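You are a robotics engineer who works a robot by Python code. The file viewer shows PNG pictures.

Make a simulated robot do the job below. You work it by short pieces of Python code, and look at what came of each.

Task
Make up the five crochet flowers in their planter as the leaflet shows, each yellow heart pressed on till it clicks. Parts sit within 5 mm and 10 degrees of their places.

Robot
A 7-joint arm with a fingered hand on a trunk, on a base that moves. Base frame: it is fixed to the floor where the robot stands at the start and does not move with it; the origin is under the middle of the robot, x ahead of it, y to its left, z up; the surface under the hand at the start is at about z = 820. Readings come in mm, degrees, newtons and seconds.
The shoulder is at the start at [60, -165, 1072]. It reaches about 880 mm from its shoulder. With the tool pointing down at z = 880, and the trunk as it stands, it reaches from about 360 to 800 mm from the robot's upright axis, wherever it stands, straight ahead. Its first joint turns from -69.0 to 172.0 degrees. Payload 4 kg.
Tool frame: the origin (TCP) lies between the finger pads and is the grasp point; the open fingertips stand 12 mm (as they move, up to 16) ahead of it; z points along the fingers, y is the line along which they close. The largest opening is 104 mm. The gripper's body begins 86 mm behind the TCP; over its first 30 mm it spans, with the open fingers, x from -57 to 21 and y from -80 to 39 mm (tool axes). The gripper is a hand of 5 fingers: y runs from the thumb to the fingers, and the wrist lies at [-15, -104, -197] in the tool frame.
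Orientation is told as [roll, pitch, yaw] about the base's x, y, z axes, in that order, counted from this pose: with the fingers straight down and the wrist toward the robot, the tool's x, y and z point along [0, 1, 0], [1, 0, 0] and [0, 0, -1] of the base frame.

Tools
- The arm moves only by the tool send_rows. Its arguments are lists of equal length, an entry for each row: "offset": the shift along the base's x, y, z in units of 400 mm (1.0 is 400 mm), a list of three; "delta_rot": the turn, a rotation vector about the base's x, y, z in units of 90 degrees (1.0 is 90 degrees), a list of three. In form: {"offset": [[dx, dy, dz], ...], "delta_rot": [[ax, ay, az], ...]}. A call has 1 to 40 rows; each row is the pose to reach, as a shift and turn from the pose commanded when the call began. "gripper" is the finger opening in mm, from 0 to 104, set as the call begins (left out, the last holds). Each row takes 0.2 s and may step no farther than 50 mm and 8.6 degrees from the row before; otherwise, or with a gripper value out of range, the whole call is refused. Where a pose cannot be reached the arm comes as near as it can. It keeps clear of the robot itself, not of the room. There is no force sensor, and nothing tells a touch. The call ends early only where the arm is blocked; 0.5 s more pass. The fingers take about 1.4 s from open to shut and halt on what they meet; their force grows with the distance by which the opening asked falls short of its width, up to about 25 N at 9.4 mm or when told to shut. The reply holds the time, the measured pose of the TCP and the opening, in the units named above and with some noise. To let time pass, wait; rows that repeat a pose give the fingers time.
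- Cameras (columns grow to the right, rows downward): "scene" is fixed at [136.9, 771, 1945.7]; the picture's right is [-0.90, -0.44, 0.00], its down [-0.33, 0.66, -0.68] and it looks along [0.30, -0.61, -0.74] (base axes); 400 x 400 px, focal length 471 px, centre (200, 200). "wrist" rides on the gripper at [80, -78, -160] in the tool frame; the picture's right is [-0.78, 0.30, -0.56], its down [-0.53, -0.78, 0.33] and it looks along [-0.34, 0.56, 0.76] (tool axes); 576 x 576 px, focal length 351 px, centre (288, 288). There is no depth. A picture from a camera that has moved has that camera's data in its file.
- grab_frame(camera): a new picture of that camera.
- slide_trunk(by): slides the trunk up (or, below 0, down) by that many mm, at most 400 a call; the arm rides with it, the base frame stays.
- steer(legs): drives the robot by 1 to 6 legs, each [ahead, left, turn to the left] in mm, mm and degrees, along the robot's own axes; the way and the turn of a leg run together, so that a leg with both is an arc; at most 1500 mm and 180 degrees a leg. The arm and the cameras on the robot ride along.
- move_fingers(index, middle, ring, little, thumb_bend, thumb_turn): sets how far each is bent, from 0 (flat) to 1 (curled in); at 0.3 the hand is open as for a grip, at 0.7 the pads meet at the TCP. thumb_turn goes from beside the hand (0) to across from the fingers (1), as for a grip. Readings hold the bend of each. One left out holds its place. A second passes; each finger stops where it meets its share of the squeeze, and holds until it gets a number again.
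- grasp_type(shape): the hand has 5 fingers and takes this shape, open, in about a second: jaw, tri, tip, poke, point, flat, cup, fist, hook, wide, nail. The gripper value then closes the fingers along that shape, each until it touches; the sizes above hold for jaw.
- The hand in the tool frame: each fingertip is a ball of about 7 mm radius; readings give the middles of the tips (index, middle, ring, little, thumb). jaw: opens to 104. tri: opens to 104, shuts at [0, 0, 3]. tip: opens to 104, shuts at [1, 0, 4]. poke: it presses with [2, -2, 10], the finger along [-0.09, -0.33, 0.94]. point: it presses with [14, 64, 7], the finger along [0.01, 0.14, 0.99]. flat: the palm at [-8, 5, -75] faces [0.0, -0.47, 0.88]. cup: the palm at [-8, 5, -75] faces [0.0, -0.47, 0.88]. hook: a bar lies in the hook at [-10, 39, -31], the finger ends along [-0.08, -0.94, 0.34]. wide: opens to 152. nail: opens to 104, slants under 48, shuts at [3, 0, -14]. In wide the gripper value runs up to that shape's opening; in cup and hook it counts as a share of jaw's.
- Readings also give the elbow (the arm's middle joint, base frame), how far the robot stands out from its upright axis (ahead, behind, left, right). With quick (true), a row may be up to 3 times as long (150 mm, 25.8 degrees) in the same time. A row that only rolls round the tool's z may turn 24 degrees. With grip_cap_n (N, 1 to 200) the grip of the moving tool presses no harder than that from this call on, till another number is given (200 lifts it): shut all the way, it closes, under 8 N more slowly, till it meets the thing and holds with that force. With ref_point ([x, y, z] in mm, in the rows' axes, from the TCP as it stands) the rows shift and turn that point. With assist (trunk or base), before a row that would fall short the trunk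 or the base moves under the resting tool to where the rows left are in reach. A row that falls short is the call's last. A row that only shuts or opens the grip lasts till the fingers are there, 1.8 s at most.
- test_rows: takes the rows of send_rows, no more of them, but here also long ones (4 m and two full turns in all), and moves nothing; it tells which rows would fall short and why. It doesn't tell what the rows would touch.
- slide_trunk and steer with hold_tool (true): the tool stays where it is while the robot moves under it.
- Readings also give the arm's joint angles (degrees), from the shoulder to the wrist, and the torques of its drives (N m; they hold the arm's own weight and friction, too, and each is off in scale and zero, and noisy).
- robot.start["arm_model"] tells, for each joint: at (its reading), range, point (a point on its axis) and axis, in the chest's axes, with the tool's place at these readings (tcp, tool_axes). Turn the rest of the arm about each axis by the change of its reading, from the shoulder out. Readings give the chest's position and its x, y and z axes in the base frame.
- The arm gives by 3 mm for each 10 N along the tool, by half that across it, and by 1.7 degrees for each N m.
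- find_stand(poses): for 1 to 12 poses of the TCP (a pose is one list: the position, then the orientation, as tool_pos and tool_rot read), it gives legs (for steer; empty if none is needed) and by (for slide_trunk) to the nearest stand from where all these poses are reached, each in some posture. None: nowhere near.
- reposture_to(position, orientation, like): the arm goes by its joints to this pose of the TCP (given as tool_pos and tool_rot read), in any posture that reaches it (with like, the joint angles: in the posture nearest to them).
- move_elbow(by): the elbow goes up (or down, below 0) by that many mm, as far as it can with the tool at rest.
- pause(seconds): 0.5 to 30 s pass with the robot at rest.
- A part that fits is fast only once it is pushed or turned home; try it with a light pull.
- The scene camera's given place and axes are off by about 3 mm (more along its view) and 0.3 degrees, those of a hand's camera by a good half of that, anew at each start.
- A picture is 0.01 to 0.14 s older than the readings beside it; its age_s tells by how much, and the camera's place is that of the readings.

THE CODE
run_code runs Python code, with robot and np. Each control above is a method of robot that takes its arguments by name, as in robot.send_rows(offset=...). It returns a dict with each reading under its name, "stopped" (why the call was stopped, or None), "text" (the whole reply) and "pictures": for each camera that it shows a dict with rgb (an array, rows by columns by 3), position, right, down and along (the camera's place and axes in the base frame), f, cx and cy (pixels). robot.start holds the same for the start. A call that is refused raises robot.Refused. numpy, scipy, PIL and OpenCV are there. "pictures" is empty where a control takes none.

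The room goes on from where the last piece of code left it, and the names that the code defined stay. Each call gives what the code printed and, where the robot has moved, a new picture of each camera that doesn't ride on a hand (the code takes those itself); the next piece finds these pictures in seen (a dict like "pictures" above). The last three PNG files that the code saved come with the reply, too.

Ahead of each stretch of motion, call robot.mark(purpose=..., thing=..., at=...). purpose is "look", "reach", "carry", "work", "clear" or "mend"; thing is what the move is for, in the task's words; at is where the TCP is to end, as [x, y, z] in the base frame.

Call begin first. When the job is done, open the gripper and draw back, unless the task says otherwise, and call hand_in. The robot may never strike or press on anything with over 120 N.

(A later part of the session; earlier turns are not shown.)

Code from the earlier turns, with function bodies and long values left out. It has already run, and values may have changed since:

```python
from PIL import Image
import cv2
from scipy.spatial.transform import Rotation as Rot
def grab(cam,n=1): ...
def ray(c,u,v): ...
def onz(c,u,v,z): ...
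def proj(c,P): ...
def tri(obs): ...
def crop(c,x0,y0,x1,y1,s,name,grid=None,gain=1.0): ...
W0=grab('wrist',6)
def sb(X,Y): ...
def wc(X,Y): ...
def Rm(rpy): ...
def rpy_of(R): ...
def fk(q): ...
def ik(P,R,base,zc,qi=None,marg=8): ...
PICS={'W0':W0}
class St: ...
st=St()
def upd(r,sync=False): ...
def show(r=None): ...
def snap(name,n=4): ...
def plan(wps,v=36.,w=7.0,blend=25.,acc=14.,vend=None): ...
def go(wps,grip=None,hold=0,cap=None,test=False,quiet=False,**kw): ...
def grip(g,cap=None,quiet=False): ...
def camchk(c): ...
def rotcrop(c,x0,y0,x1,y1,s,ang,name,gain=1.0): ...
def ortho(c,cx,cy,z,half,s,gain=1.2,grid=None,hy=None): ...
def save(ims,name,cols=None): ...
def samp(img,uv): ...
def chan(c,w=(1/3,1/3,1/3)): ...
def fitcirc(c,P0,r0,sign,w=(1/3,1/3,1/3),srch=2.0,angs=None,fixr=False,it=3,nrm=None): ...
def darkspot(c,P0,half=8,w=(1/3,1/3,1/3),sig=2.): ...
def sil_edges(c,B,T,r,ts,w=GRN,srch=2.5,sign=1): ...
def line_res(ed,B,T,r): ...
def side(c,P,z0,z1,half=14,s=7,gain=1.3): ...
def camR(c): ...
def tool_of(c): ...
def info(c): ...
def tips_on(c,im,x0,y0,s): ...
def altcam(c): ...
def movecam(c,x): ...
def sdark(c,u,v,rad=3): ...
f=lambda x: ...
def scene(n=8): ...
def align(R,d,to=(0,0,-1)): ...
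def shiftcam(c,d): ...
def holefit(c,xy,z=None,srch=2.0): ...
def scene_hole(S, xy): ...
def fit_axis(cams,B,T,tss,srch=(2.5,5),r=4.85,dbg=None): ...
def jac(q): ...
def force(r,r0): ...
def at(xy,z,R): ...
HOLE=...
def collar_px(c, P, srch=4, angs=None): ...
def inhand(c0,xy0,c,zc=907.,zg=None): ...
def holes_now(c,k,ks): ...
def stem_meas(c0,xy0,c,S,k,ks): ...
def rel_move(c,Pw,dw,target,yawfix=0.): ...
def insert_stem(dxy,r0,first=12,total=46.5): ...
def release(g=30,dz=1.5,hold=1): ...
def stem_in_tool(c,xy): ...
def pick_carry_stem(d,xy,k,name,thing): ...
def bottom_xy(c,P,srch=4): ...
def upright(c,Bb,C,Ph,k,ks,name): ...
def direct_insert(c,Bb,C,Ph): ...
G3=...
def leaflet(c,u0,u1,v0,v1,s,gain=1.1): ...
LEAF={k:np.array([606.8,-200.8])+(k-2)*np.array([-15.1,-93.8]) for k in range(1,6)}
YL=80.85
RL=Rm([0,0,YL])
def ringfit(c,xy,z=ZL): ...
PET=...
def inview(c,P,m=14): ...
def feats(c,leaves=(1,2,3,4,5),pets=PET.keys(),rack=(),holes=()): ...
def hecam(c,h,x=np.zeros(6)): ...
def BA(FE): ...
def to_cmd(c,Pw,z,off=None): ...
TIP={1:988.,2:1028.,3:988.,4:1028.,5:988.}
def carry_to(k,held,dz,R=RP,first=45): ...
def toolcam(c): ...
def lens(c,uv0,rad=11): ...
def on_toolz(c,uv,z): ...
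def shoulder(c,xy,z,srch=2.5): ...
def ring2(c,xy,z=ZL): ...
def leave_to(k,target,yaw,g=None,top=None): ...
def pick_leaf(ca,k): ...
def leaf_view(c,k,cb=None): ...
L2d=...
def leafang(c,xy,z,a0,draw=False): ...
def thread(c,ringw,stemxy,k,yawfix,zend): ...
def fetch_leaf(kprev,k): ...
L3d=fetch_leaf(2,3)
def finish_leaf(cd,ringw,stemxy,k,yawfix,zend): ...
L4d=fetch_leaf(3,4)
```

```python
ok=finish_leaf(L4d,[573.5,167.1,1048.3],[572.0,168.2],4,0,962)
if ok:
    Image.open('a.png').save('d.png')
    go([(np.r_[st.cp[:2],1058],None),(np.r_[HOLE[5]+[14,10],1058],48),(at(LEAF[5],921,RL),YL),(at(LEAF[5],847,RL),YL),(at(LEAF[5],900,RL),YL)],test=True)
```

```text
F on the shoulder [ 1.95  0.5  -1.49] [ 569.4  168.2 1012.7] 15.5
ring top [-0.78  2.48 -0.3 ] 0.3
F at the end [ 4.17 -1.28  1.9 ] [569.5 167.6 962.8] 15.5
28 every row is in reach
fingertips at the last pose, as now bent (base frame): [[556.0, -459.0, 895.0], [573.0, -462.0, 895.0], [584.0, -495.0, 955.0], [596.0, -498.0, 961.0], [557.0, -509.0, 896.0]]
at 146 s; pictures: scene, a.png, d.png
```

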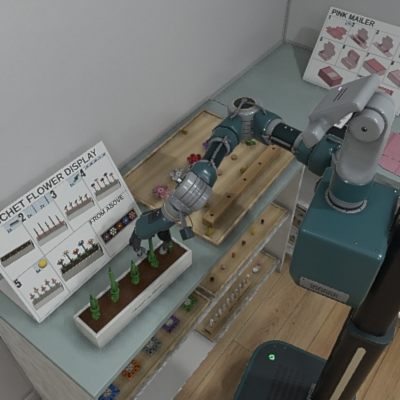

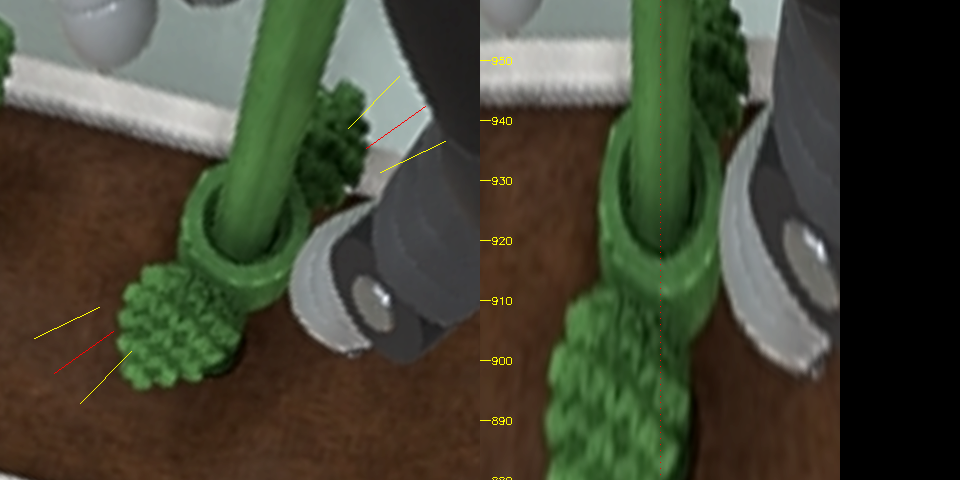

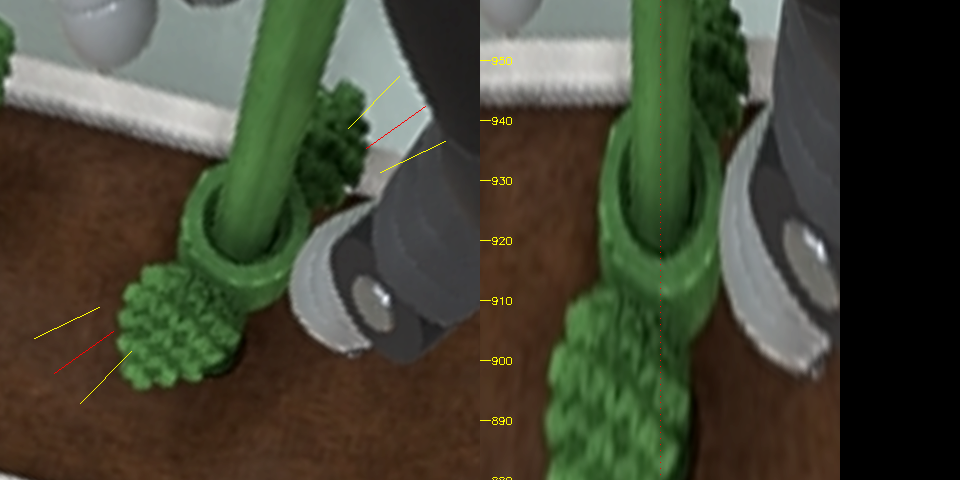

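```python
c=PICS['L4g'];info(c);p,R=tool_of(c)
Pr=ring2(c,HOLE[4],929.);print('ring',Pr)
B,T,rr,e,eds=fit_axis([c],np.r_[Pr[0][:2],935],np.r_[Pr[0][:2],1000],[np.r_[12:56:2]],srch=(3,));print(B,T,rr,e)
sw=np.r_[(B[:2]+T[:2])/2,p[2]-3.5];tl=R.T@(sw-p);print('stem in tool',tl)
G0=np.array([1.6,1.4,3.5])
d=R[:,:2]@(tl[:2]-G0[:2]);print(d)
if np.linalg.norm(d)<4.5:
    robot.mark(purpose='mend',thing='leaves',at=(st.cp+d).round().tolist())
    r0=st.r
    go([(st.cp+d*[1,1,0],None)],grip=4,cap=6,hold=3);print(force(st.r,r0))
    Q=Rot.from_euler('z',-17,degrees=True).as_matrix();g=st.cR@G0
    go([(st.cp+g-Q@g,Q@st.cR)],v=18,w=3.5,acc=12);print(force(st.r,r0))
    L4h=snap('L4h')
    save([leafang(L4h,HOLE[4],924,-54.3,True),side(L4h,HOLE[4],880,960,half=30,s=6)],'a.png')
```

```text
cam-TCP [568.87 168.27 962.35] [ 0.02 -0.28 30.72] read [568.3 169.1 961.7] cmd [570.5  166.66 962.  ] cmd-cam [ 1.63 -1.62 -0.35]
ring (array([574.11, 167.  , 929.  ]), 10.3, np.float64(0.16652747121466493))
[569.85 168.41 935.  ] [ 568.88  168.25 1000.  ] [4.45] 0.07769684284802247
stem in tool [-0.21  0.44  3.5 ]
[ 0.1  -2.04 -0.01]
t 147.6 pos [568.6, 165.9, 962.0] rot [0.0, -0.2, 30.8] w 11.3 stopped None 
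  q [83.6, 24.0, -88.6, 118.4, 50.2, -75.8, 67.2] elbow [485.3, -221.3, 1153.5] chest [112.5, 63.1, 1187.6] 
  tips [[8.3, 6.7, 3.7], [-8.3, 11.6, 3.8], [-25.3, -7.0, -58.1], [-36.2, -7.7, -64.3], [1.1, -9.5, 1.0]] 
  tq [15.37, 0.17, 7.23, 1.47, -0.64, 0.36, 0.03]
[ 0.52 -0.27  0.02]
t 149.3 pos [567.6, 164.7, 961.4] rot [-0.1, 0.2, 14.1] w 4.3 stopped None 
  q [83.5, 19.1, -88.7, 117.6, 47.4, -88.4, 84.1] elbow [493.5, -192.8, 1148.5] chest [112.6, 63.4, 1187.6] 
  tips [[9.3, 6.3, 4.4], [-8.7, 11.5, 4.3], [-25.4, -6.2, -60.9], [-36.6, -7.0, -66.8], [-0.1, -8.5, 1.3]] 
  tq [15.06, -0.98, 6.22, 1.54, -0.08, 0.06, -0.06]
[2.46 1.02 1.06]
at 149 s; pictures: scene, a.png
```

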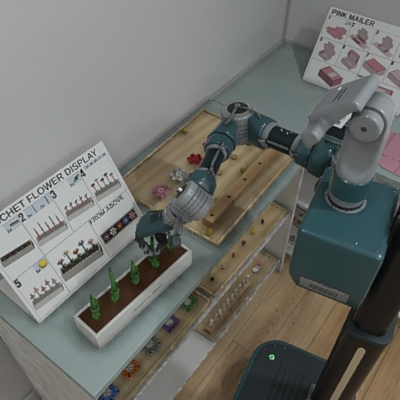

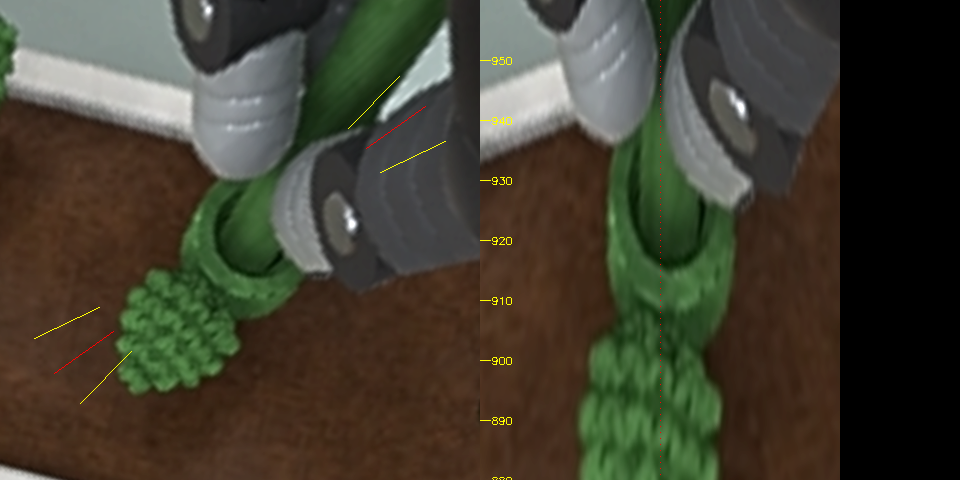

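```python
c=L4h;info(c);p,R=tool_of(c)
Pr=ring2(c,HOLE[4],929.);print('ring',Pr,R.T@(Pr[0]-p))
print('stem5 collar',collar_px(c,np.r_[HOLE[5],917.])[1:], 'in L4g',collar_px(PICS['L4g'],np.r_[HOLE[5],917.])[1:])
print('ring3',ring2(c,HOLE[3],929.),ring2(PICS['L4g'],HOLE[3],929.))
im=crop(c,190,270,380,420,6,'a.png',grid=10,gain=1.7);tips_on(c,im,190,270,6)
im2=crop(PICS['L4g'],190,270,380,420,6,'a.png',grid=10,gain=1.7);tips_on(PICS['L4g'],im2,190,270,6);save([im2,im],'a.png',1)
crop(c,0,0,576,576,2,'b.png',grid=50,gain=1.2)
```

```text
cam-TCP [568.81 164.73 961.42] [-0.08  0.22 14.07] read [567.6 164.7 961.4] cmd [570.   164.81 962.  ] cmd-cam [1.2  0.08 0.58]
ring (array([574.36, 159.21, 929.  ]), 10.3, np.float64(0.191700097286711)) [-6.66  4.17 32.41]
stem5 collar (array([557.59, 103.5 , 917.  ]), np.float64(0.14950416966714997)) in L4g (array([557.  , 103.65, 917.  ]), np.float64(0.20853765325679952))
ring3 (array([590.12, 229.64, 929.  ]), 10.3, np.float64(0.1893043270085486)) (array([590.06, 229.81, 929.  ]), 10.3, np.float64(0.1897258152128935))
at 149 s; pictures: a.png, b.png
```

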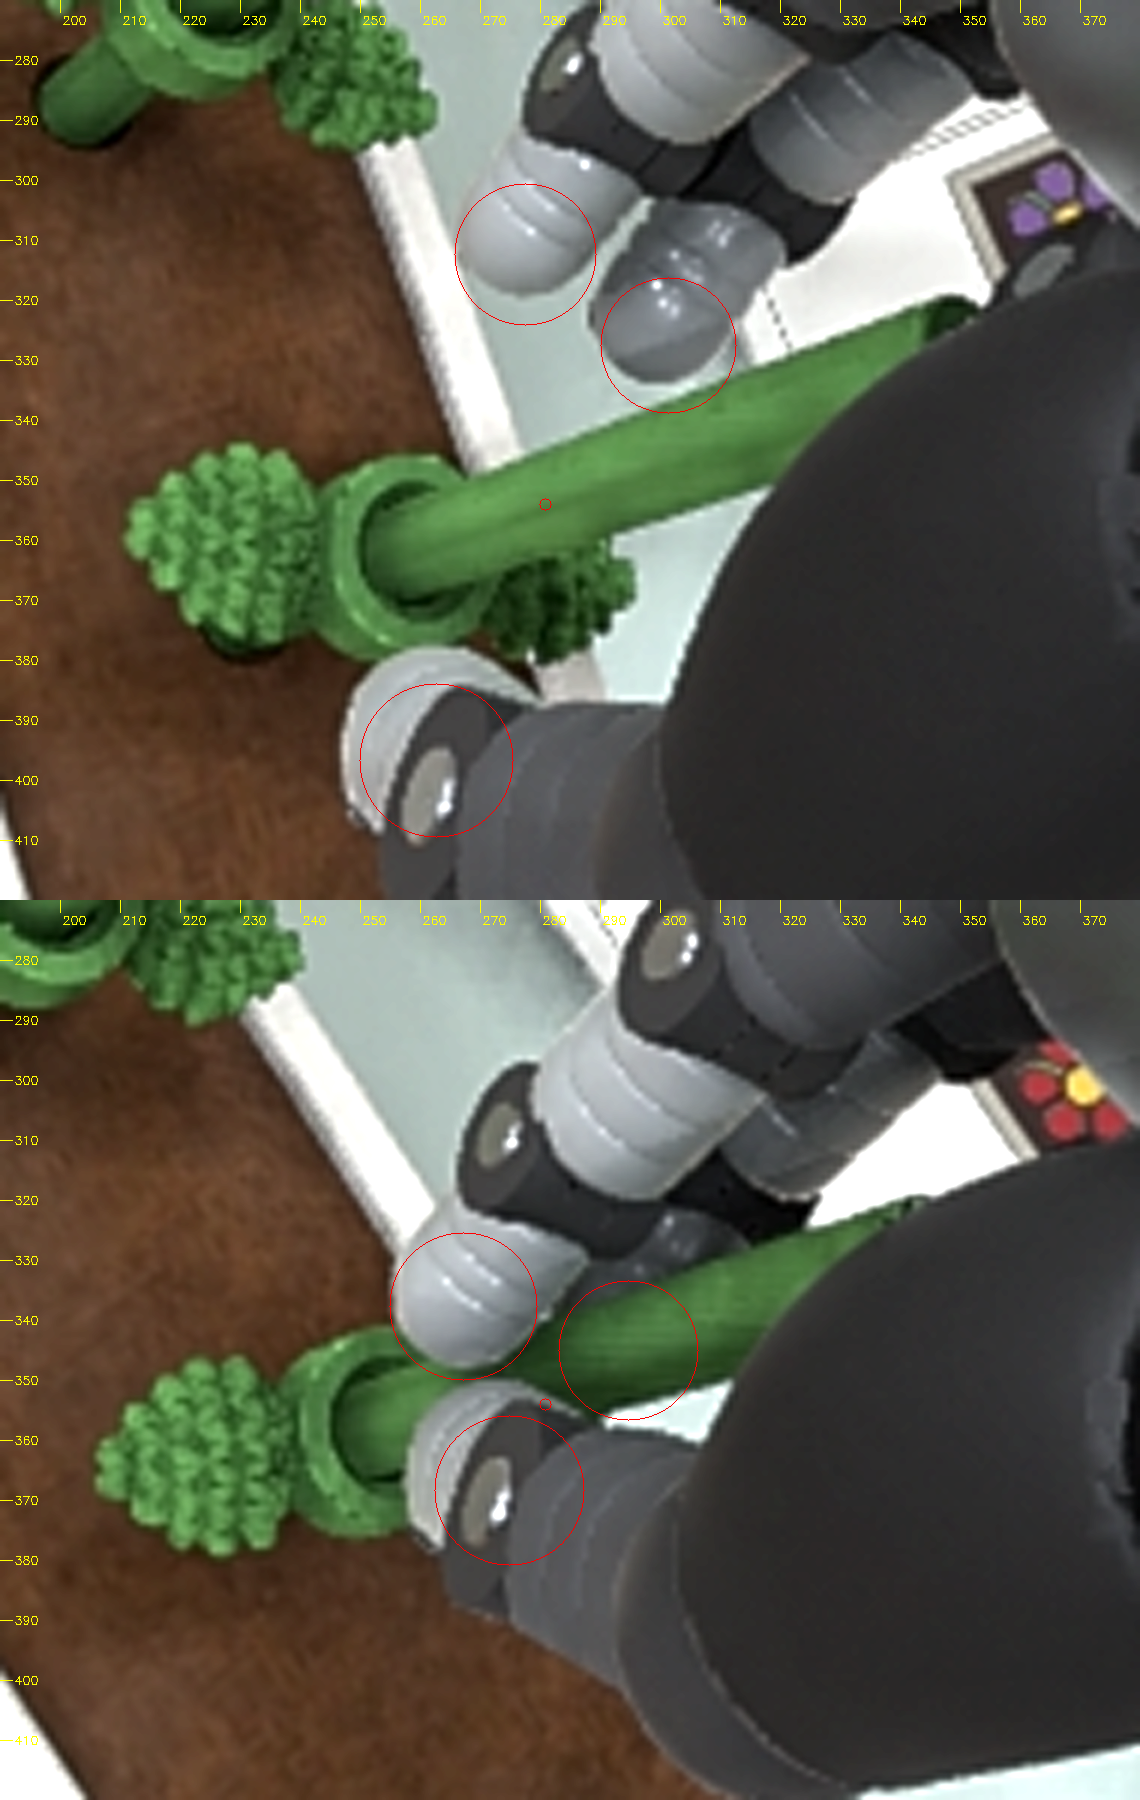

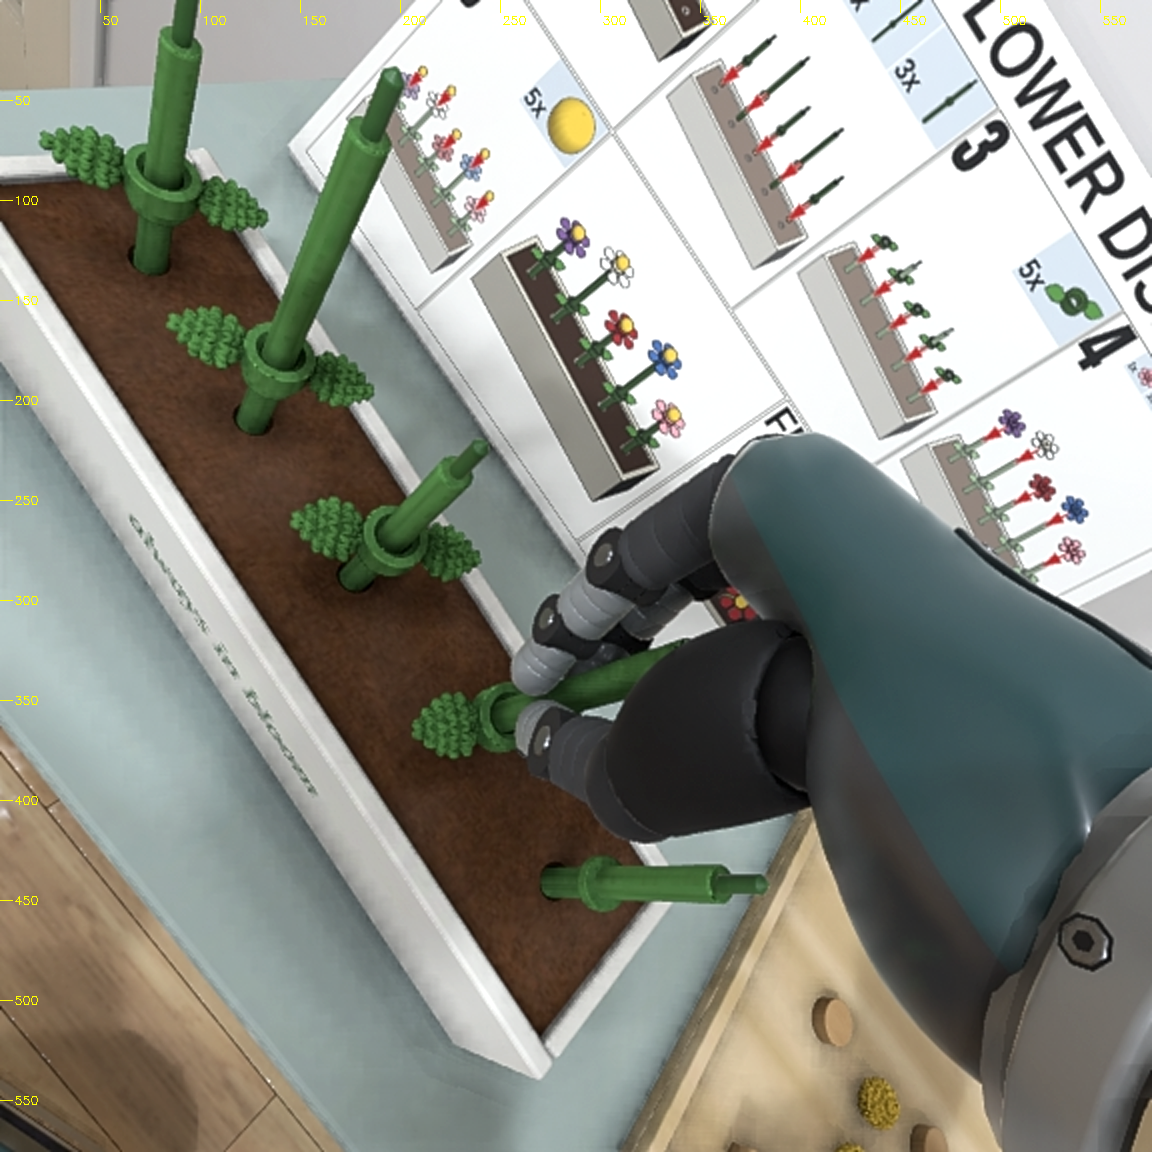

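```python
r0=PICS['L4g']['rd']
Pr=onz(L4h,252.5,355.4,929);p,R=tool_of(L4h);print(Pr,R.T@(Pr-p))
Gs=np.array([0.5,3.2,3.5]);Q=Rot.from_euler('z',-13,degrees=True).as_matrix();g=st.cR@Gs;sh=np.array([2.3,.9,0])
go([(st.cp+sh,None),(st.cp+sh+g-Q@g,Q@st.cR)],v=8,w=3.2,acc=3,blend=0,cap=9);print(force(st.r,r0))
L4i=snap('L4i');info(L4i)
save([leafang(L4i,HOLE[4],924,-54.3,True),leafang(L4i,HOLE[3],924,-54.3,True)],'a.png')
crop(L4i,0,0,576,576,2,'b.png',grid=50,gain=1.2)
```

```text
[572.82 167.95 929.  ] [ 2.19  4.8  32.4 ]
t 151.0 pos [570.3, 166.2, 961.8] rot [0.1, 0.2, 0.8] w 3.8 stopped None 
  q [82.6, 15.0, -88.0, 115.3, 46.7, -97.9, 95.4] elbow [498.1, -166.7, 1146.3] chest [112.2, 63.5, 1187.6] 
  tips [[9.3, 6.3, 4.4], [-9.3, 9.6, 4.4], [-25.4, -6.2, -60.9], [-36.0, -7.1, -66.4], [0.3, -10.7, 3.1]] 
  tq [15.54, -0.56, 6.36, 1.03, -0.48, -0.23, -0.08]
[1.   1.93 0.21]
cam-TCP [570.62 164.06 960.63] [0.08 0.19 0.9 ] read [570.3 166.2 961.8] cmd [572.1  166.42 962.  ] cmd-cam [1.48 2.36 1.37]
at 151 s; pictures: scene, a.png, b.png
```

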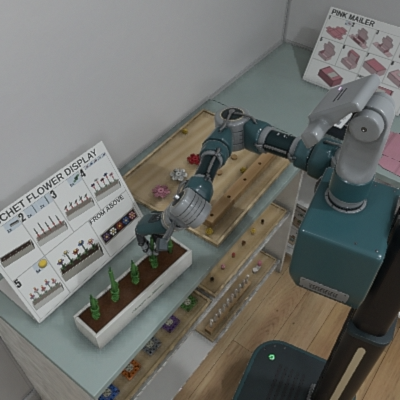

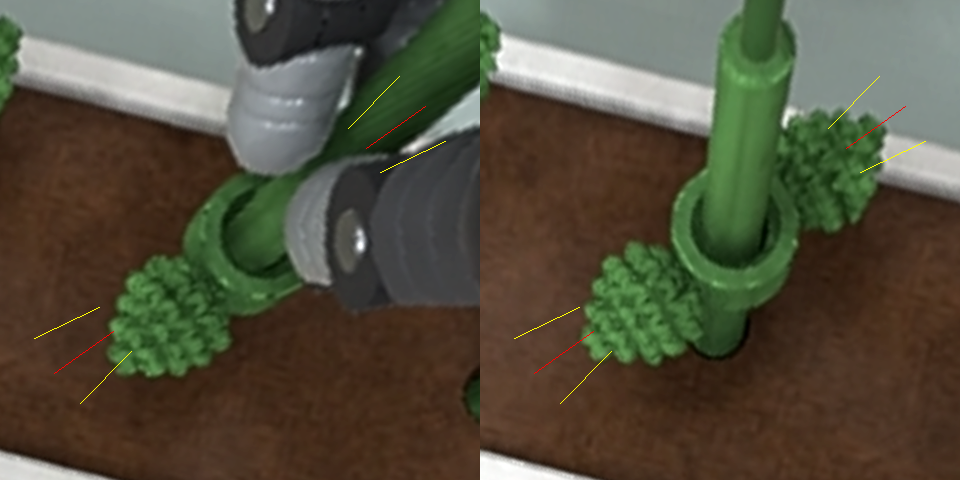

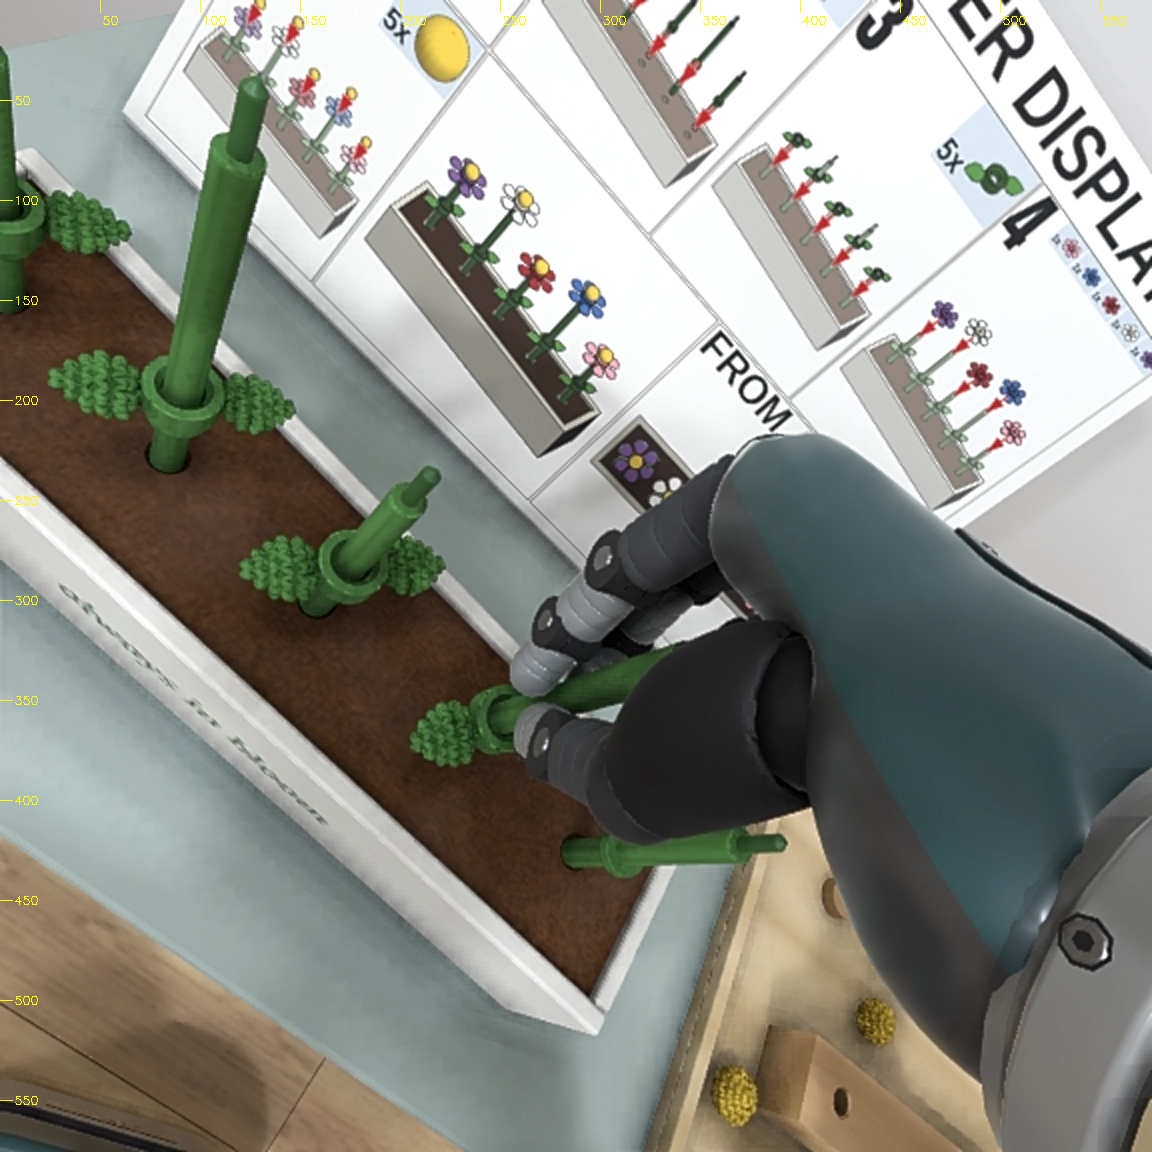

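```python
Gs=np.array([1.2,2.6,3.5]);Q=Rot.from_euler('z',-9,degrees=True).as_matrix();g=st.cR@Gs;sh=np.array([.7,1.4,0])
go([(st.cp+sh,None),(st.cp+sh+g-Q@g,Q@st.cR)],v=8,w=3.2,acc=3,blend=0);print(force(st.r,r0))
L4j=snap('L4j');info(L4j)
save([leafang(L4j,HOLE[4],924,-54.3,True),leafang(L4j,HOLE[3],924,-54.3,True),leafang(L4j,HOLE[2],924,-54.3,True)],'a.png')
```

```text
t 152.5 pos [570.8, 168.2, 961.7] rot [0.0, 0.2, -7.8] w 3.4 stopped None 
  q [84.7, 11.5, -89.4, 112.7, 49.4, -102.6, 104.3] elbow [502.4, -146.2, 1153.6] chest [112.6, 64.7, 1184.5] 
  tips [[9.4, 6.0, 4.2], [-9.3, 10.3, 4.2], [-24.5, -7.0, -57.3], [-36.9, -8.6, -63.9], [0.3, -10.7, 3.1]] 
  tq [15.38, -0.7, 6.74, 1.44, -0.3, -0.07, -0.05]
[ 2.12  1.42 -0.34]
cam-TCP [570.33 167.34 960.65] [ 0.04  0.29 -7.84] read [570.8 168.2 961.7] cmd [572.63 168.24 962.  ] cmd-cam [2.31 0.9  1.35]
at 152 s; pictures: scene, a.png
```

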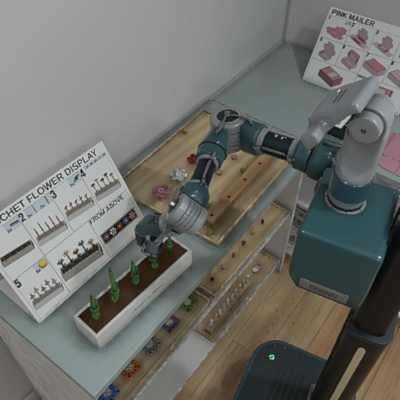

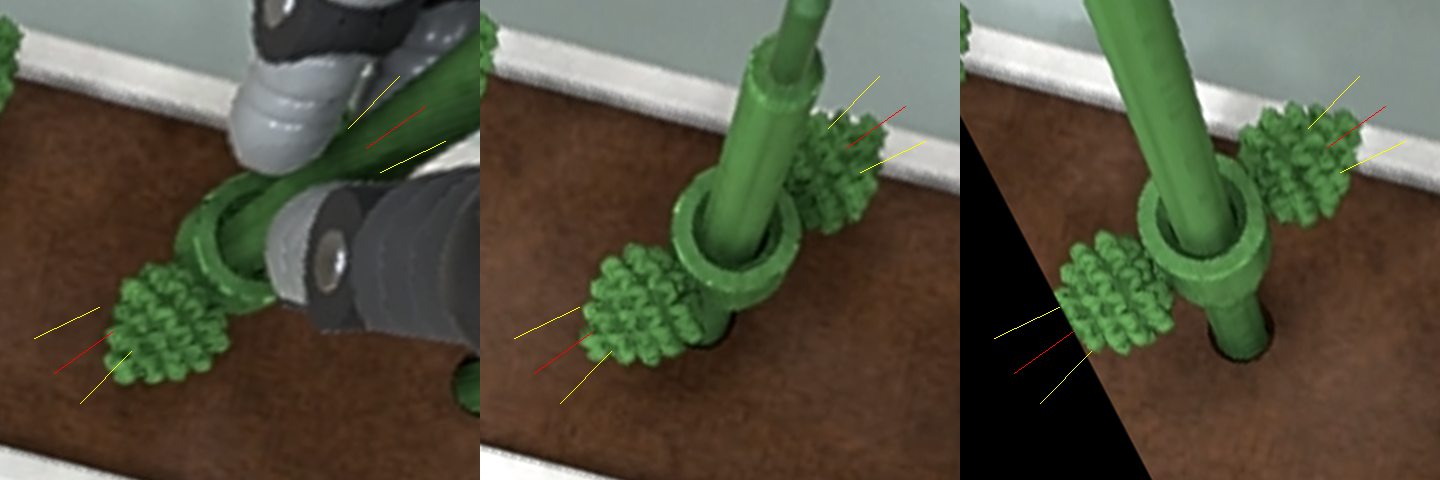

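```python
grip(0.5,cap=8)
Gs=np.array([1.2,2.6,3.5]);Q=Rot.from_euler('z',-9,degrees=True).as_matrix();g=st.cR@Gs
go([(st.cp+g-Q@g,Q@st.cR)],v=8,w=3.2,acc=5,blend=0);print(force(st.r,L4j['rd']))
L4k=snap('L4k');info(L4k)
save([leafang(L4k,HOLE[4],924,-54.3,True),leafang(L4k,HOLE[3],924,-54.3,True),leafang(L4j,HOLE[4],924,-54.3,True)],'a.png')
im=crop(L4k,190,270,380,420,6,'b.png',grid=10,gain=1.7)
```

```text
t 153.2 pos [570.7, 167.7, 961.5] rot [0.0, 0.2, -7.8] w 2.6 stopped None 
  q [84.6, 11.7, -89.4, 112.8, 49.3, -102.5, 104.2] elbow [508.0, -149.8, 1153.1] chest [112.5, 64.9, 1184.9] 
  tips [[7.8, 3.8, 2.9], [-9.1, 9.6, 4.2], [-24.4, -7.7, -59.9], [-36.0, -7.0, -66.7], [0.9, -9.7, 2.9]] 
  tq [15.08, -0.33, 6.78, 1.08, -0.51, -0.09, 0.0]
t 154.5 pos [570.6, 168.3, 961.6] rot [-0.2, 0.0, -17.1] w 2.8 stopped None 
  q [88.9, 8.4, -94.4, 109.9, 54.5, -103.7, 115.8] elbow [505.1, -128.0, 1183.7] chest [112.8, 64.3, 1190.2] 
  tips [[7.4, 2.6, 2.6], [-9.3, 11.4, 3.7], [-25.9, -4.0, -65.9], [-36.9, -6.3, -69.9], [1.2, -8.0, 1.9]] 
  tq [16.1, -1.38, 7.5, 1.46, -0.25, -0.12, -0.01]
[ 1.1  -0.11 -2.18]
cam-TCP [569.7  167.   962.16] [ -0.18   0.14 -17.17] read [570.6 168.3 961.6] cmd [572.54 168.68 962.  ] cmd-cam [ 2.84  1.68 -0.16]
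at 154 s; pictures: scene, a.png, b.png
```

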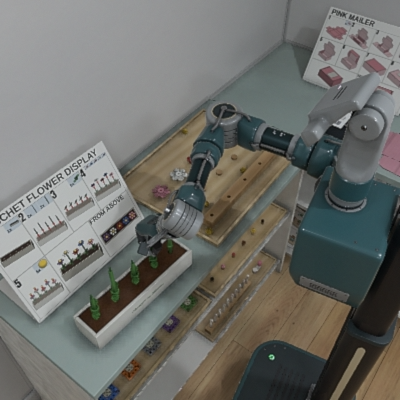

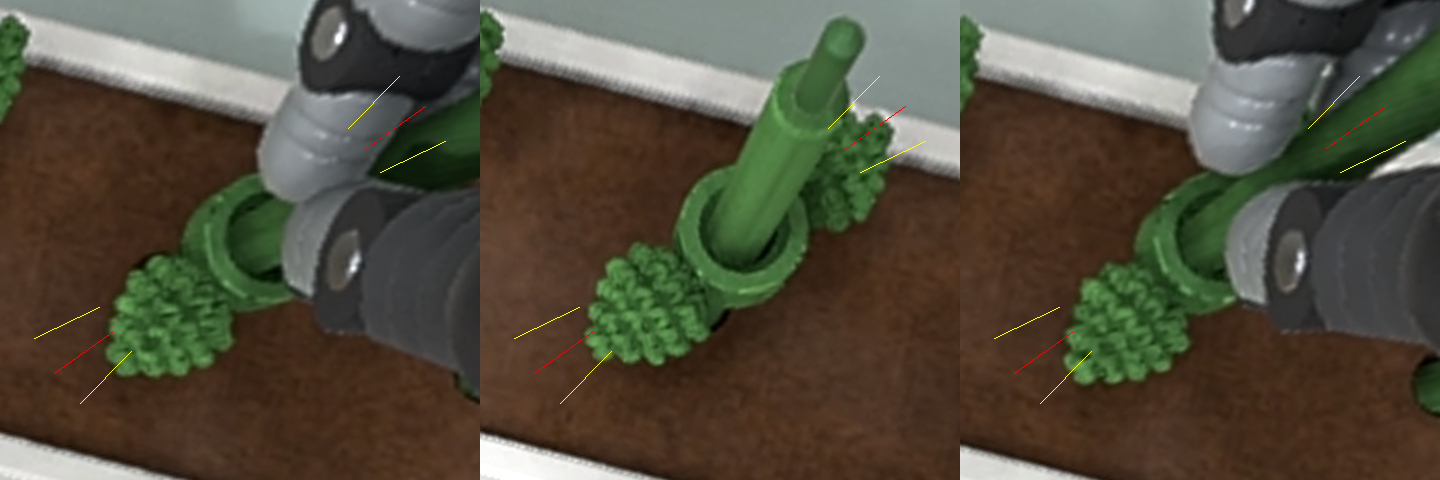

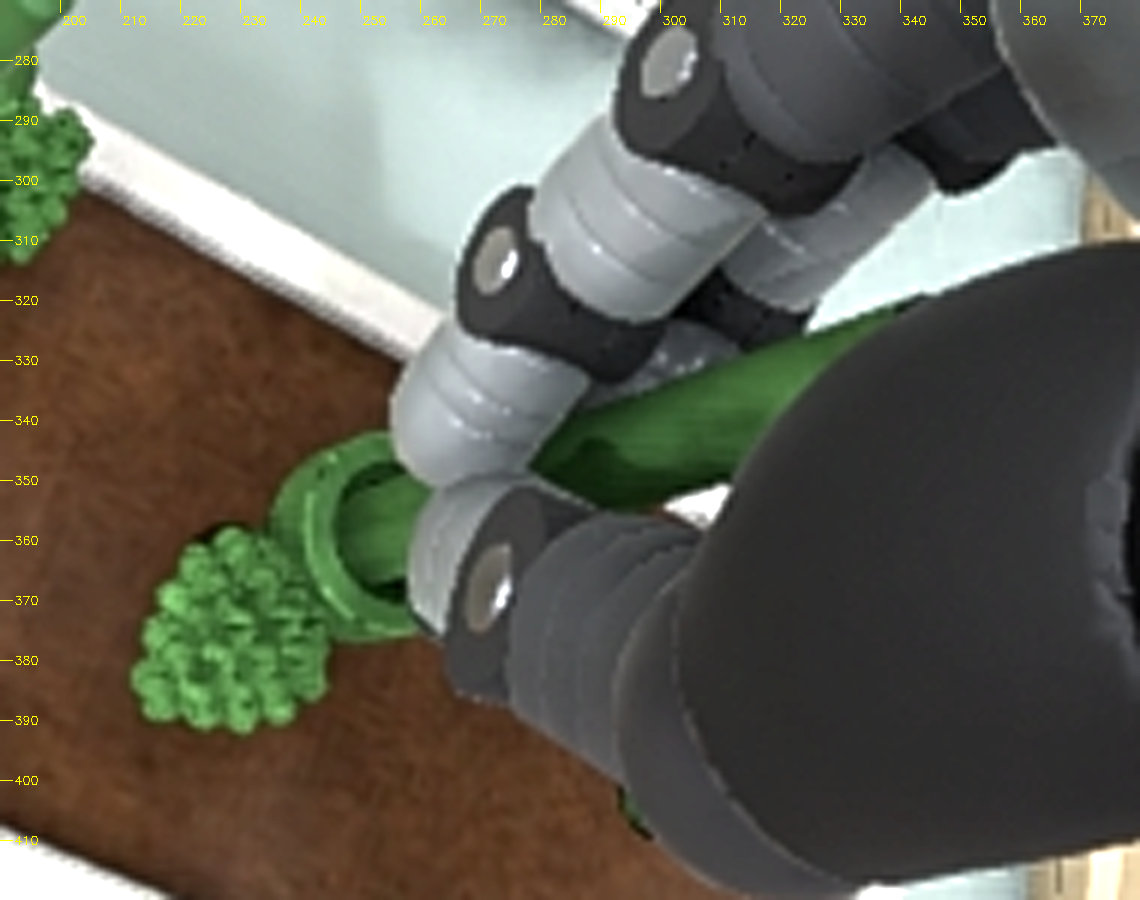

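```python
robot.mark(purpose='clear',thing='leaves',at=[572,168,1058])
release(34,dz=0,hold=2)
L4m=snap('L4m');info(L4m)
def leafzoom(c,xy,z=923,a0=-54.3,s=9,h=38):
    # turned so that the wanted direction runs across the picture
    a=np.radians(a0);e1=np.array([np.cos(a),np.sin(a),0]);e2=np.array([-np.sin(a),np.cos(a),0])
    i,j=np.mgrid[0:int(36*s),0:int(2*h*s)];X=np.r_[xy,z]+e1*((j[...,None]+.5)/s-h)+e2*(18-(i[...,None]+.5)/s);uv=(proj(c,X)-.5).astype(np.float32)
    im=np.clip(cv2.remap(c['rgb'],uv[...,0],uv[...,1],cv2.INTER_CUBIC)*1.4,0,255).astype(np.uint8);im[18*s,::5]=(255,0,0);return im
save([leafzoom(L4m,HOLE[4]),leafzoom(L4m,HOLE[3]),leafzoom(L4h,HOLE[3]),leafzoom(L4h,HOLE[2]),leafzoom(L4h,HOLE[1]),leafzoom(L2d,HOLE[1])],'a.png',2)
```

```text
cam-TCP [570.29 168.13 961.47] [ -0.07   0.17 -17.06] read [570.3 168.9 961.5] cmd [572.54 168.68 962.  ] cmd-cam [2.25 0.55 0.53]
at 157 s; pictures: scene, a.png
```

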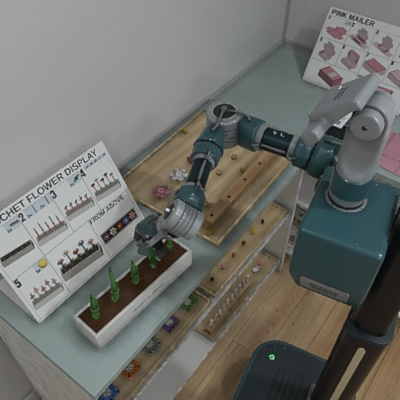

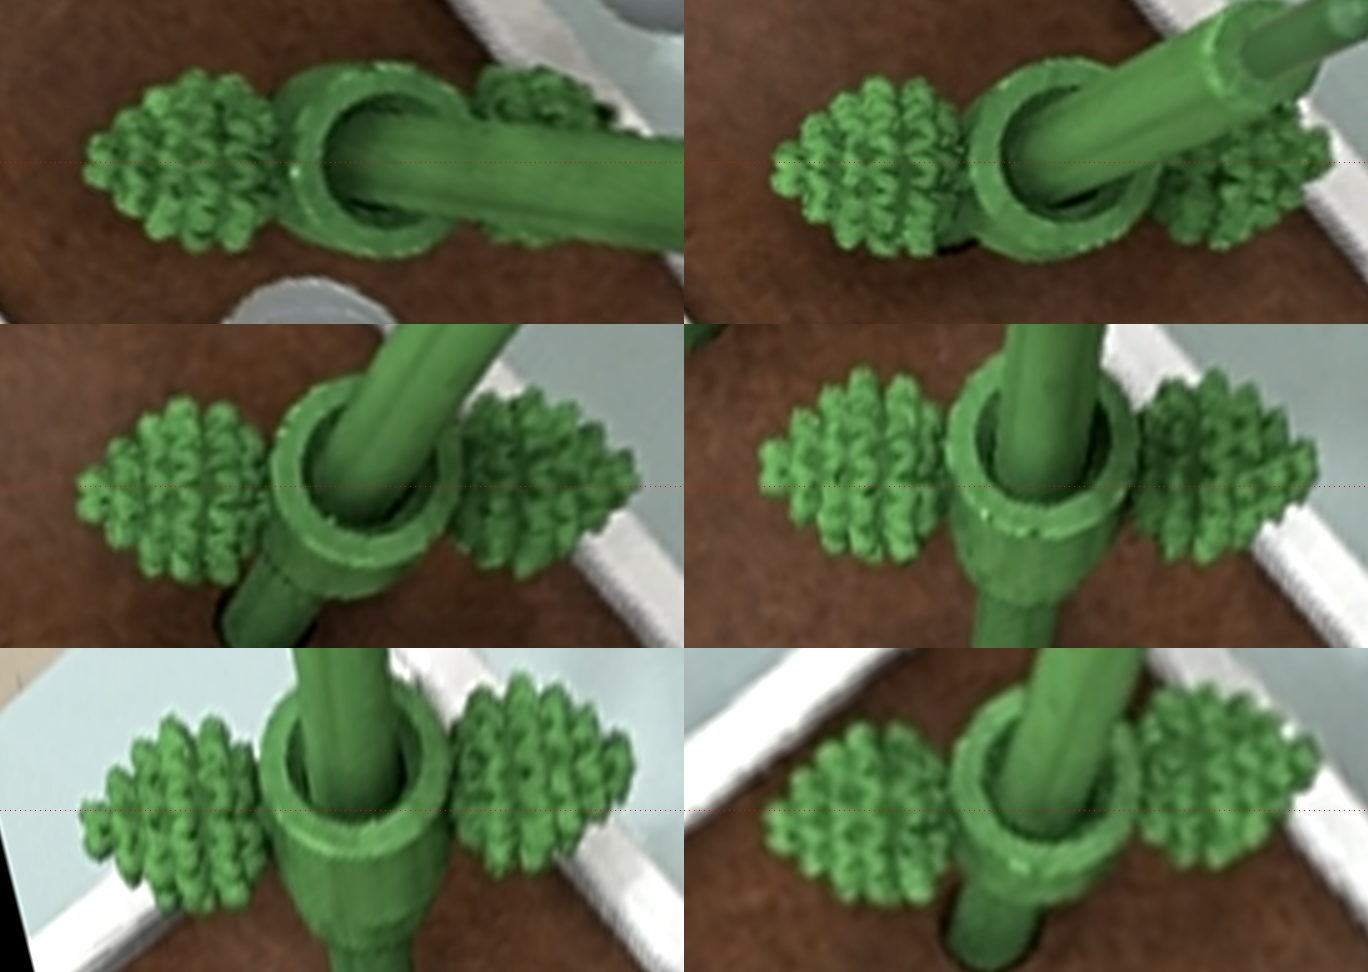

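```python
r=go([(np.r_[st.cp[:2],1058],None),(np.r_[HOLE[5]+[14,10],1058],17),(at(LEAF[5],921,RL),YL),(at(LEAF[5],847,RL),YL),(at(LEAF[5],900,RL),YL)],test=True)
if 'every row' in r['text']: L5d=fetch_leaf(4,5)
```

```text
30 every row is in reach
fingertips at the last pose, as now bent (base frame): [[556.0, -459.0, 895.0], [574.0, -461.0, 895.0], [584.0, -495.0, 955.0], [596.0, -498.0, 961.0], [557.0, -509.0, 896.0]]
t 162.8 pos [559.3, -483.9, 866.4] rot [0.0, -0.1, 80.9] w 35.5 stopped None 
  q [71.3, 70.1, -87.2, 41.0, 131.2, -90.5, -115.5] elbow [298.1, -411.1, 1145.0] chest [111.6, 59.0, 1186.3] 
  tips [[9.0, 24.2, 4.1], [-9.4, 23.7, 3.4], [-24.9, -6.5, -55.0], [-37.1, -8.3, -62.1], [-0.3, -25.5, 2.8]] 
  tq [11.66, 6.04, 4.75, -0.45, 0.59, -0.3, 0.06]
cam-TCP [ 560.54 -484.66  865.35] [-0.03 -0.23 81.04] read [ 559.3 -483.9  866.4] cmd [ 562.23 -484.94  866.  ] cmd-cam [ 1.69 -0.28  0.65]
(array([ 560.38, -484.52,  847.3 ]), 10.3, np.float64(0.13187283527226026))
cam-TCP [ 561.92 -485.52  848.35] [-0.09 -0.17 80.92] read [ 560.7 -485.1  847.5] cmd [ 562.81 -486.54  847.17] cmd-cam [ 0.89 -1.01 -1.18]
ring in tool [1.48 1.76 1.06] 0.21
width 16.0 [[8.4, 13.9, 4.4], [-9.4, 14.6, 4.2], [-25.4, -6.9, -57.9], [-35.6, -8.6, -64.4], [-0.1, -15.6, 3.6]]
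t 169.3 pos [554.4, 101.5, 1013.3] rot [0.2, -0.4, 30.9] w 13.7 stopped None 
  q [88.6, 35.6, -84.3, 127.0, 59.0, -76.5, 63.1] elbow [456.1, -282.4, 1183.9] chest [112.6, 62.1, 1189.8] 
  tips [[9.4, 14.2, 3.7], [-9.4, 14.6, 4.2], [-25.6, -5.7, -61.8], [-36.6, -6.4, -66.3], [-0.8, -16.2, 3.2]] 
  tq [13.91, 0.29, 6.72, 0.02, -0.56, 0.39, 0.04]
cam-TCP [ 554.13  102.33 1012.15] [ 0.18 -0.37 30.85] read [ 554.4  101.5 1013.3] cmd [ 555.7   101.56 1012.7 ] cmd-cam [ 1.57 -0.78  0.55]
ring top in tool [ 0.69  2.58 -0.3 ] 0.2
lens [277.58 350.91] [11.15 18.81] mid [0.31 2.83 4.7 ] world [ 556.42  104.08 1007.47] top world [ 555.99  104.25 1012.47]
5 collar (array([558.18, 102.19, 917.  ]), np.float64(0.22134785351103695)) shoulder (array([555.77, 102.61, 972.  ]), 5, np.float64(0.16239775928364697))
at 169 s; pictures: scene, a.png, b.png, c.png
```

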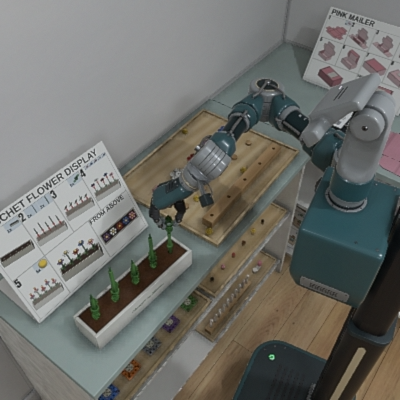

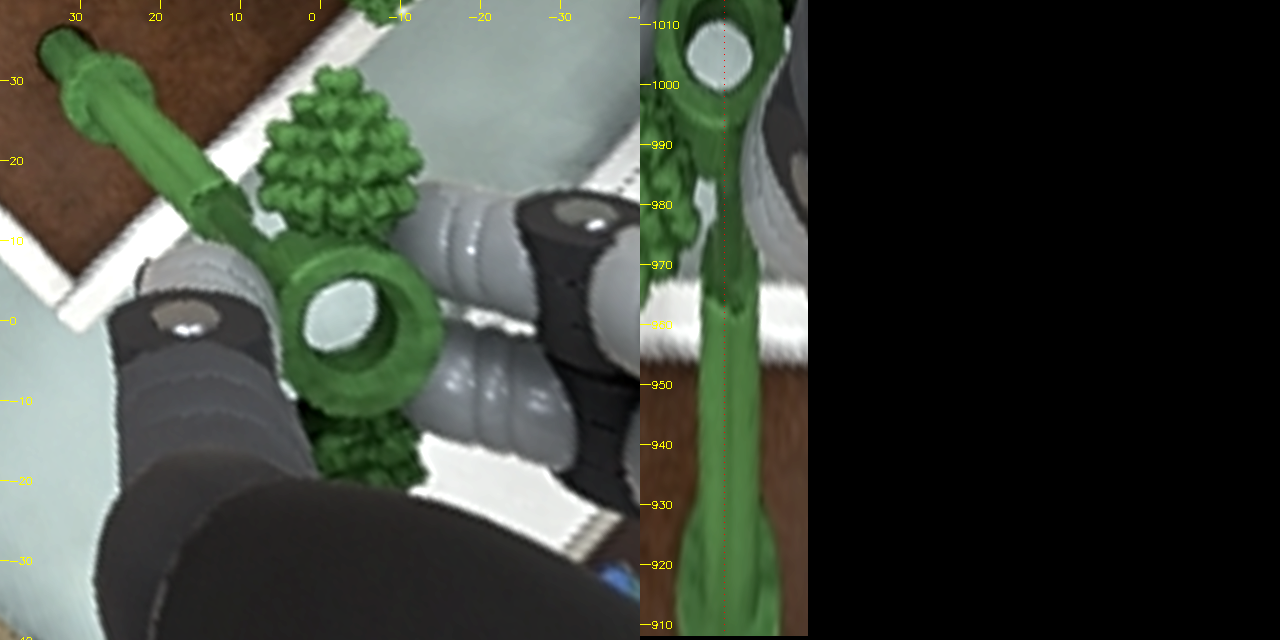

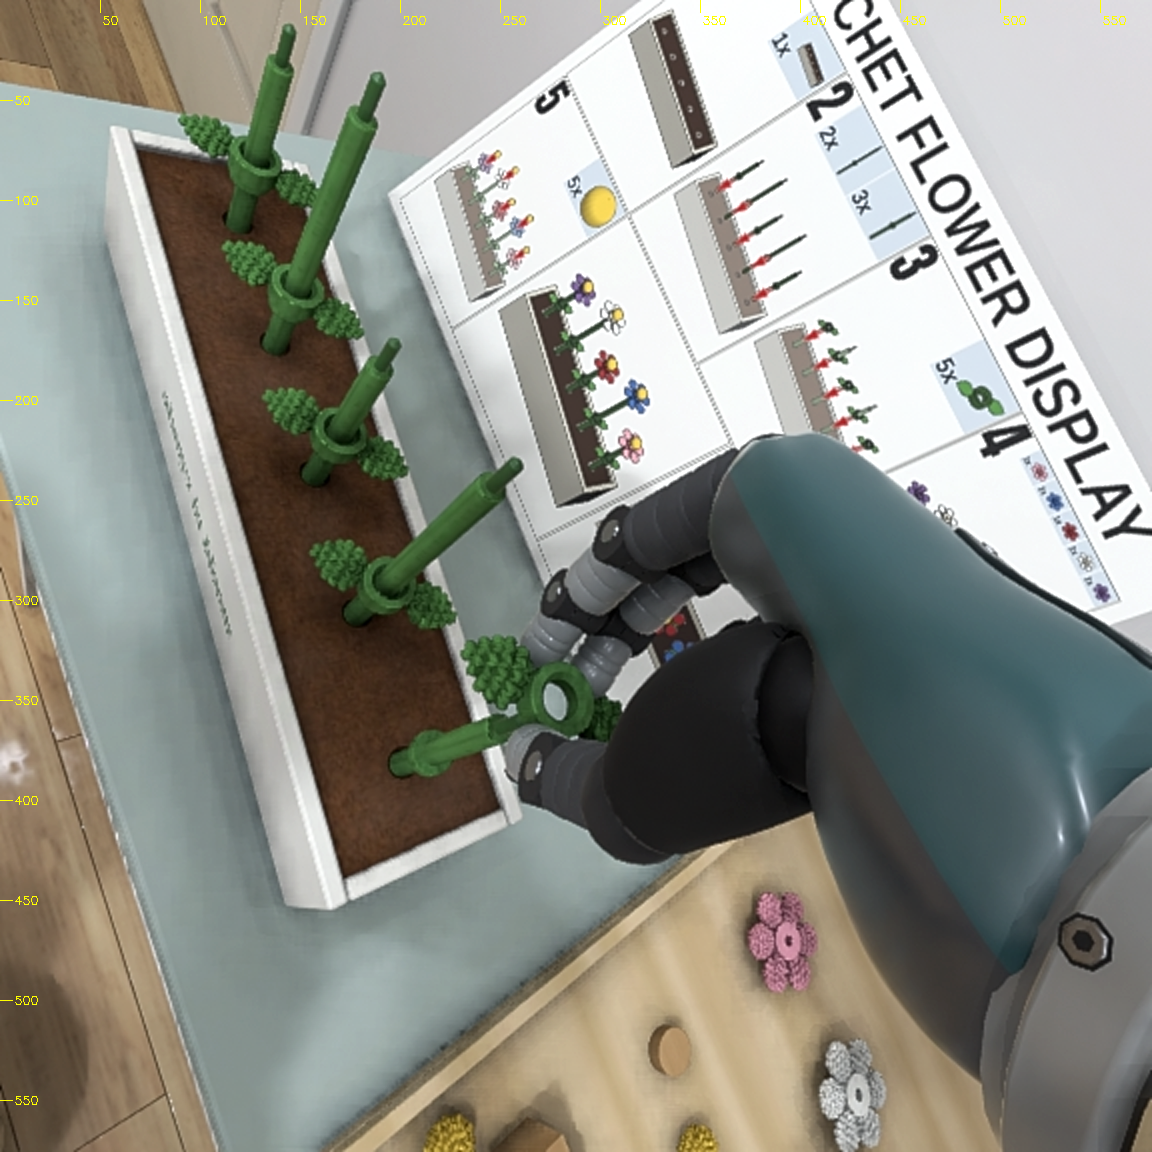

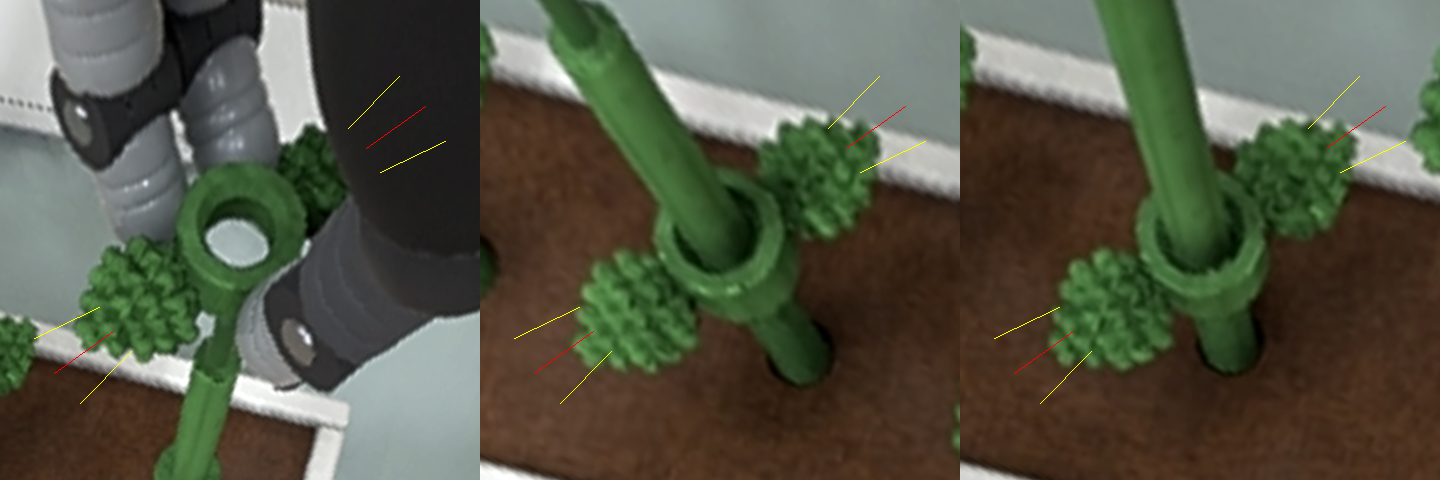

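```python
ok=finish_leaf(L5d,[556.4,104.1,1007.5],[557.4,102.4],5,3,930)
ims=[]
for c,k in((L5d,'pink'),(L5d,'white'),(G3,'pink'),(W0,'white'),(PICS['L2a'],'red'),(PICS['L3a'],'purple'),(PICS['L3a'],'white'),(PICS['L4a'],'red')):
    ims.append(side(c,PET[k],805,885,half=36,s=5))
save(ims,'b.png',4)
save([ortho(c,*PET[k],z,38,9,grid=10) for c,k in((L5d,'pink'),(PICS['L3a'],'white')) for z in (843,847)],'c.png',2)
```

```text
F on the shoulder [ 0.81  0.73 -1.43] [554.7 100.3 971.9] 13.9
ring top [ 1.2   2.79 -0.3 ] 0.19
F at the end [ 1.71  1.19 -2.59] [554.9 100.9 928.2] 13.9
at 175 s; pictures: scene, a.png, b.png, c.png
```

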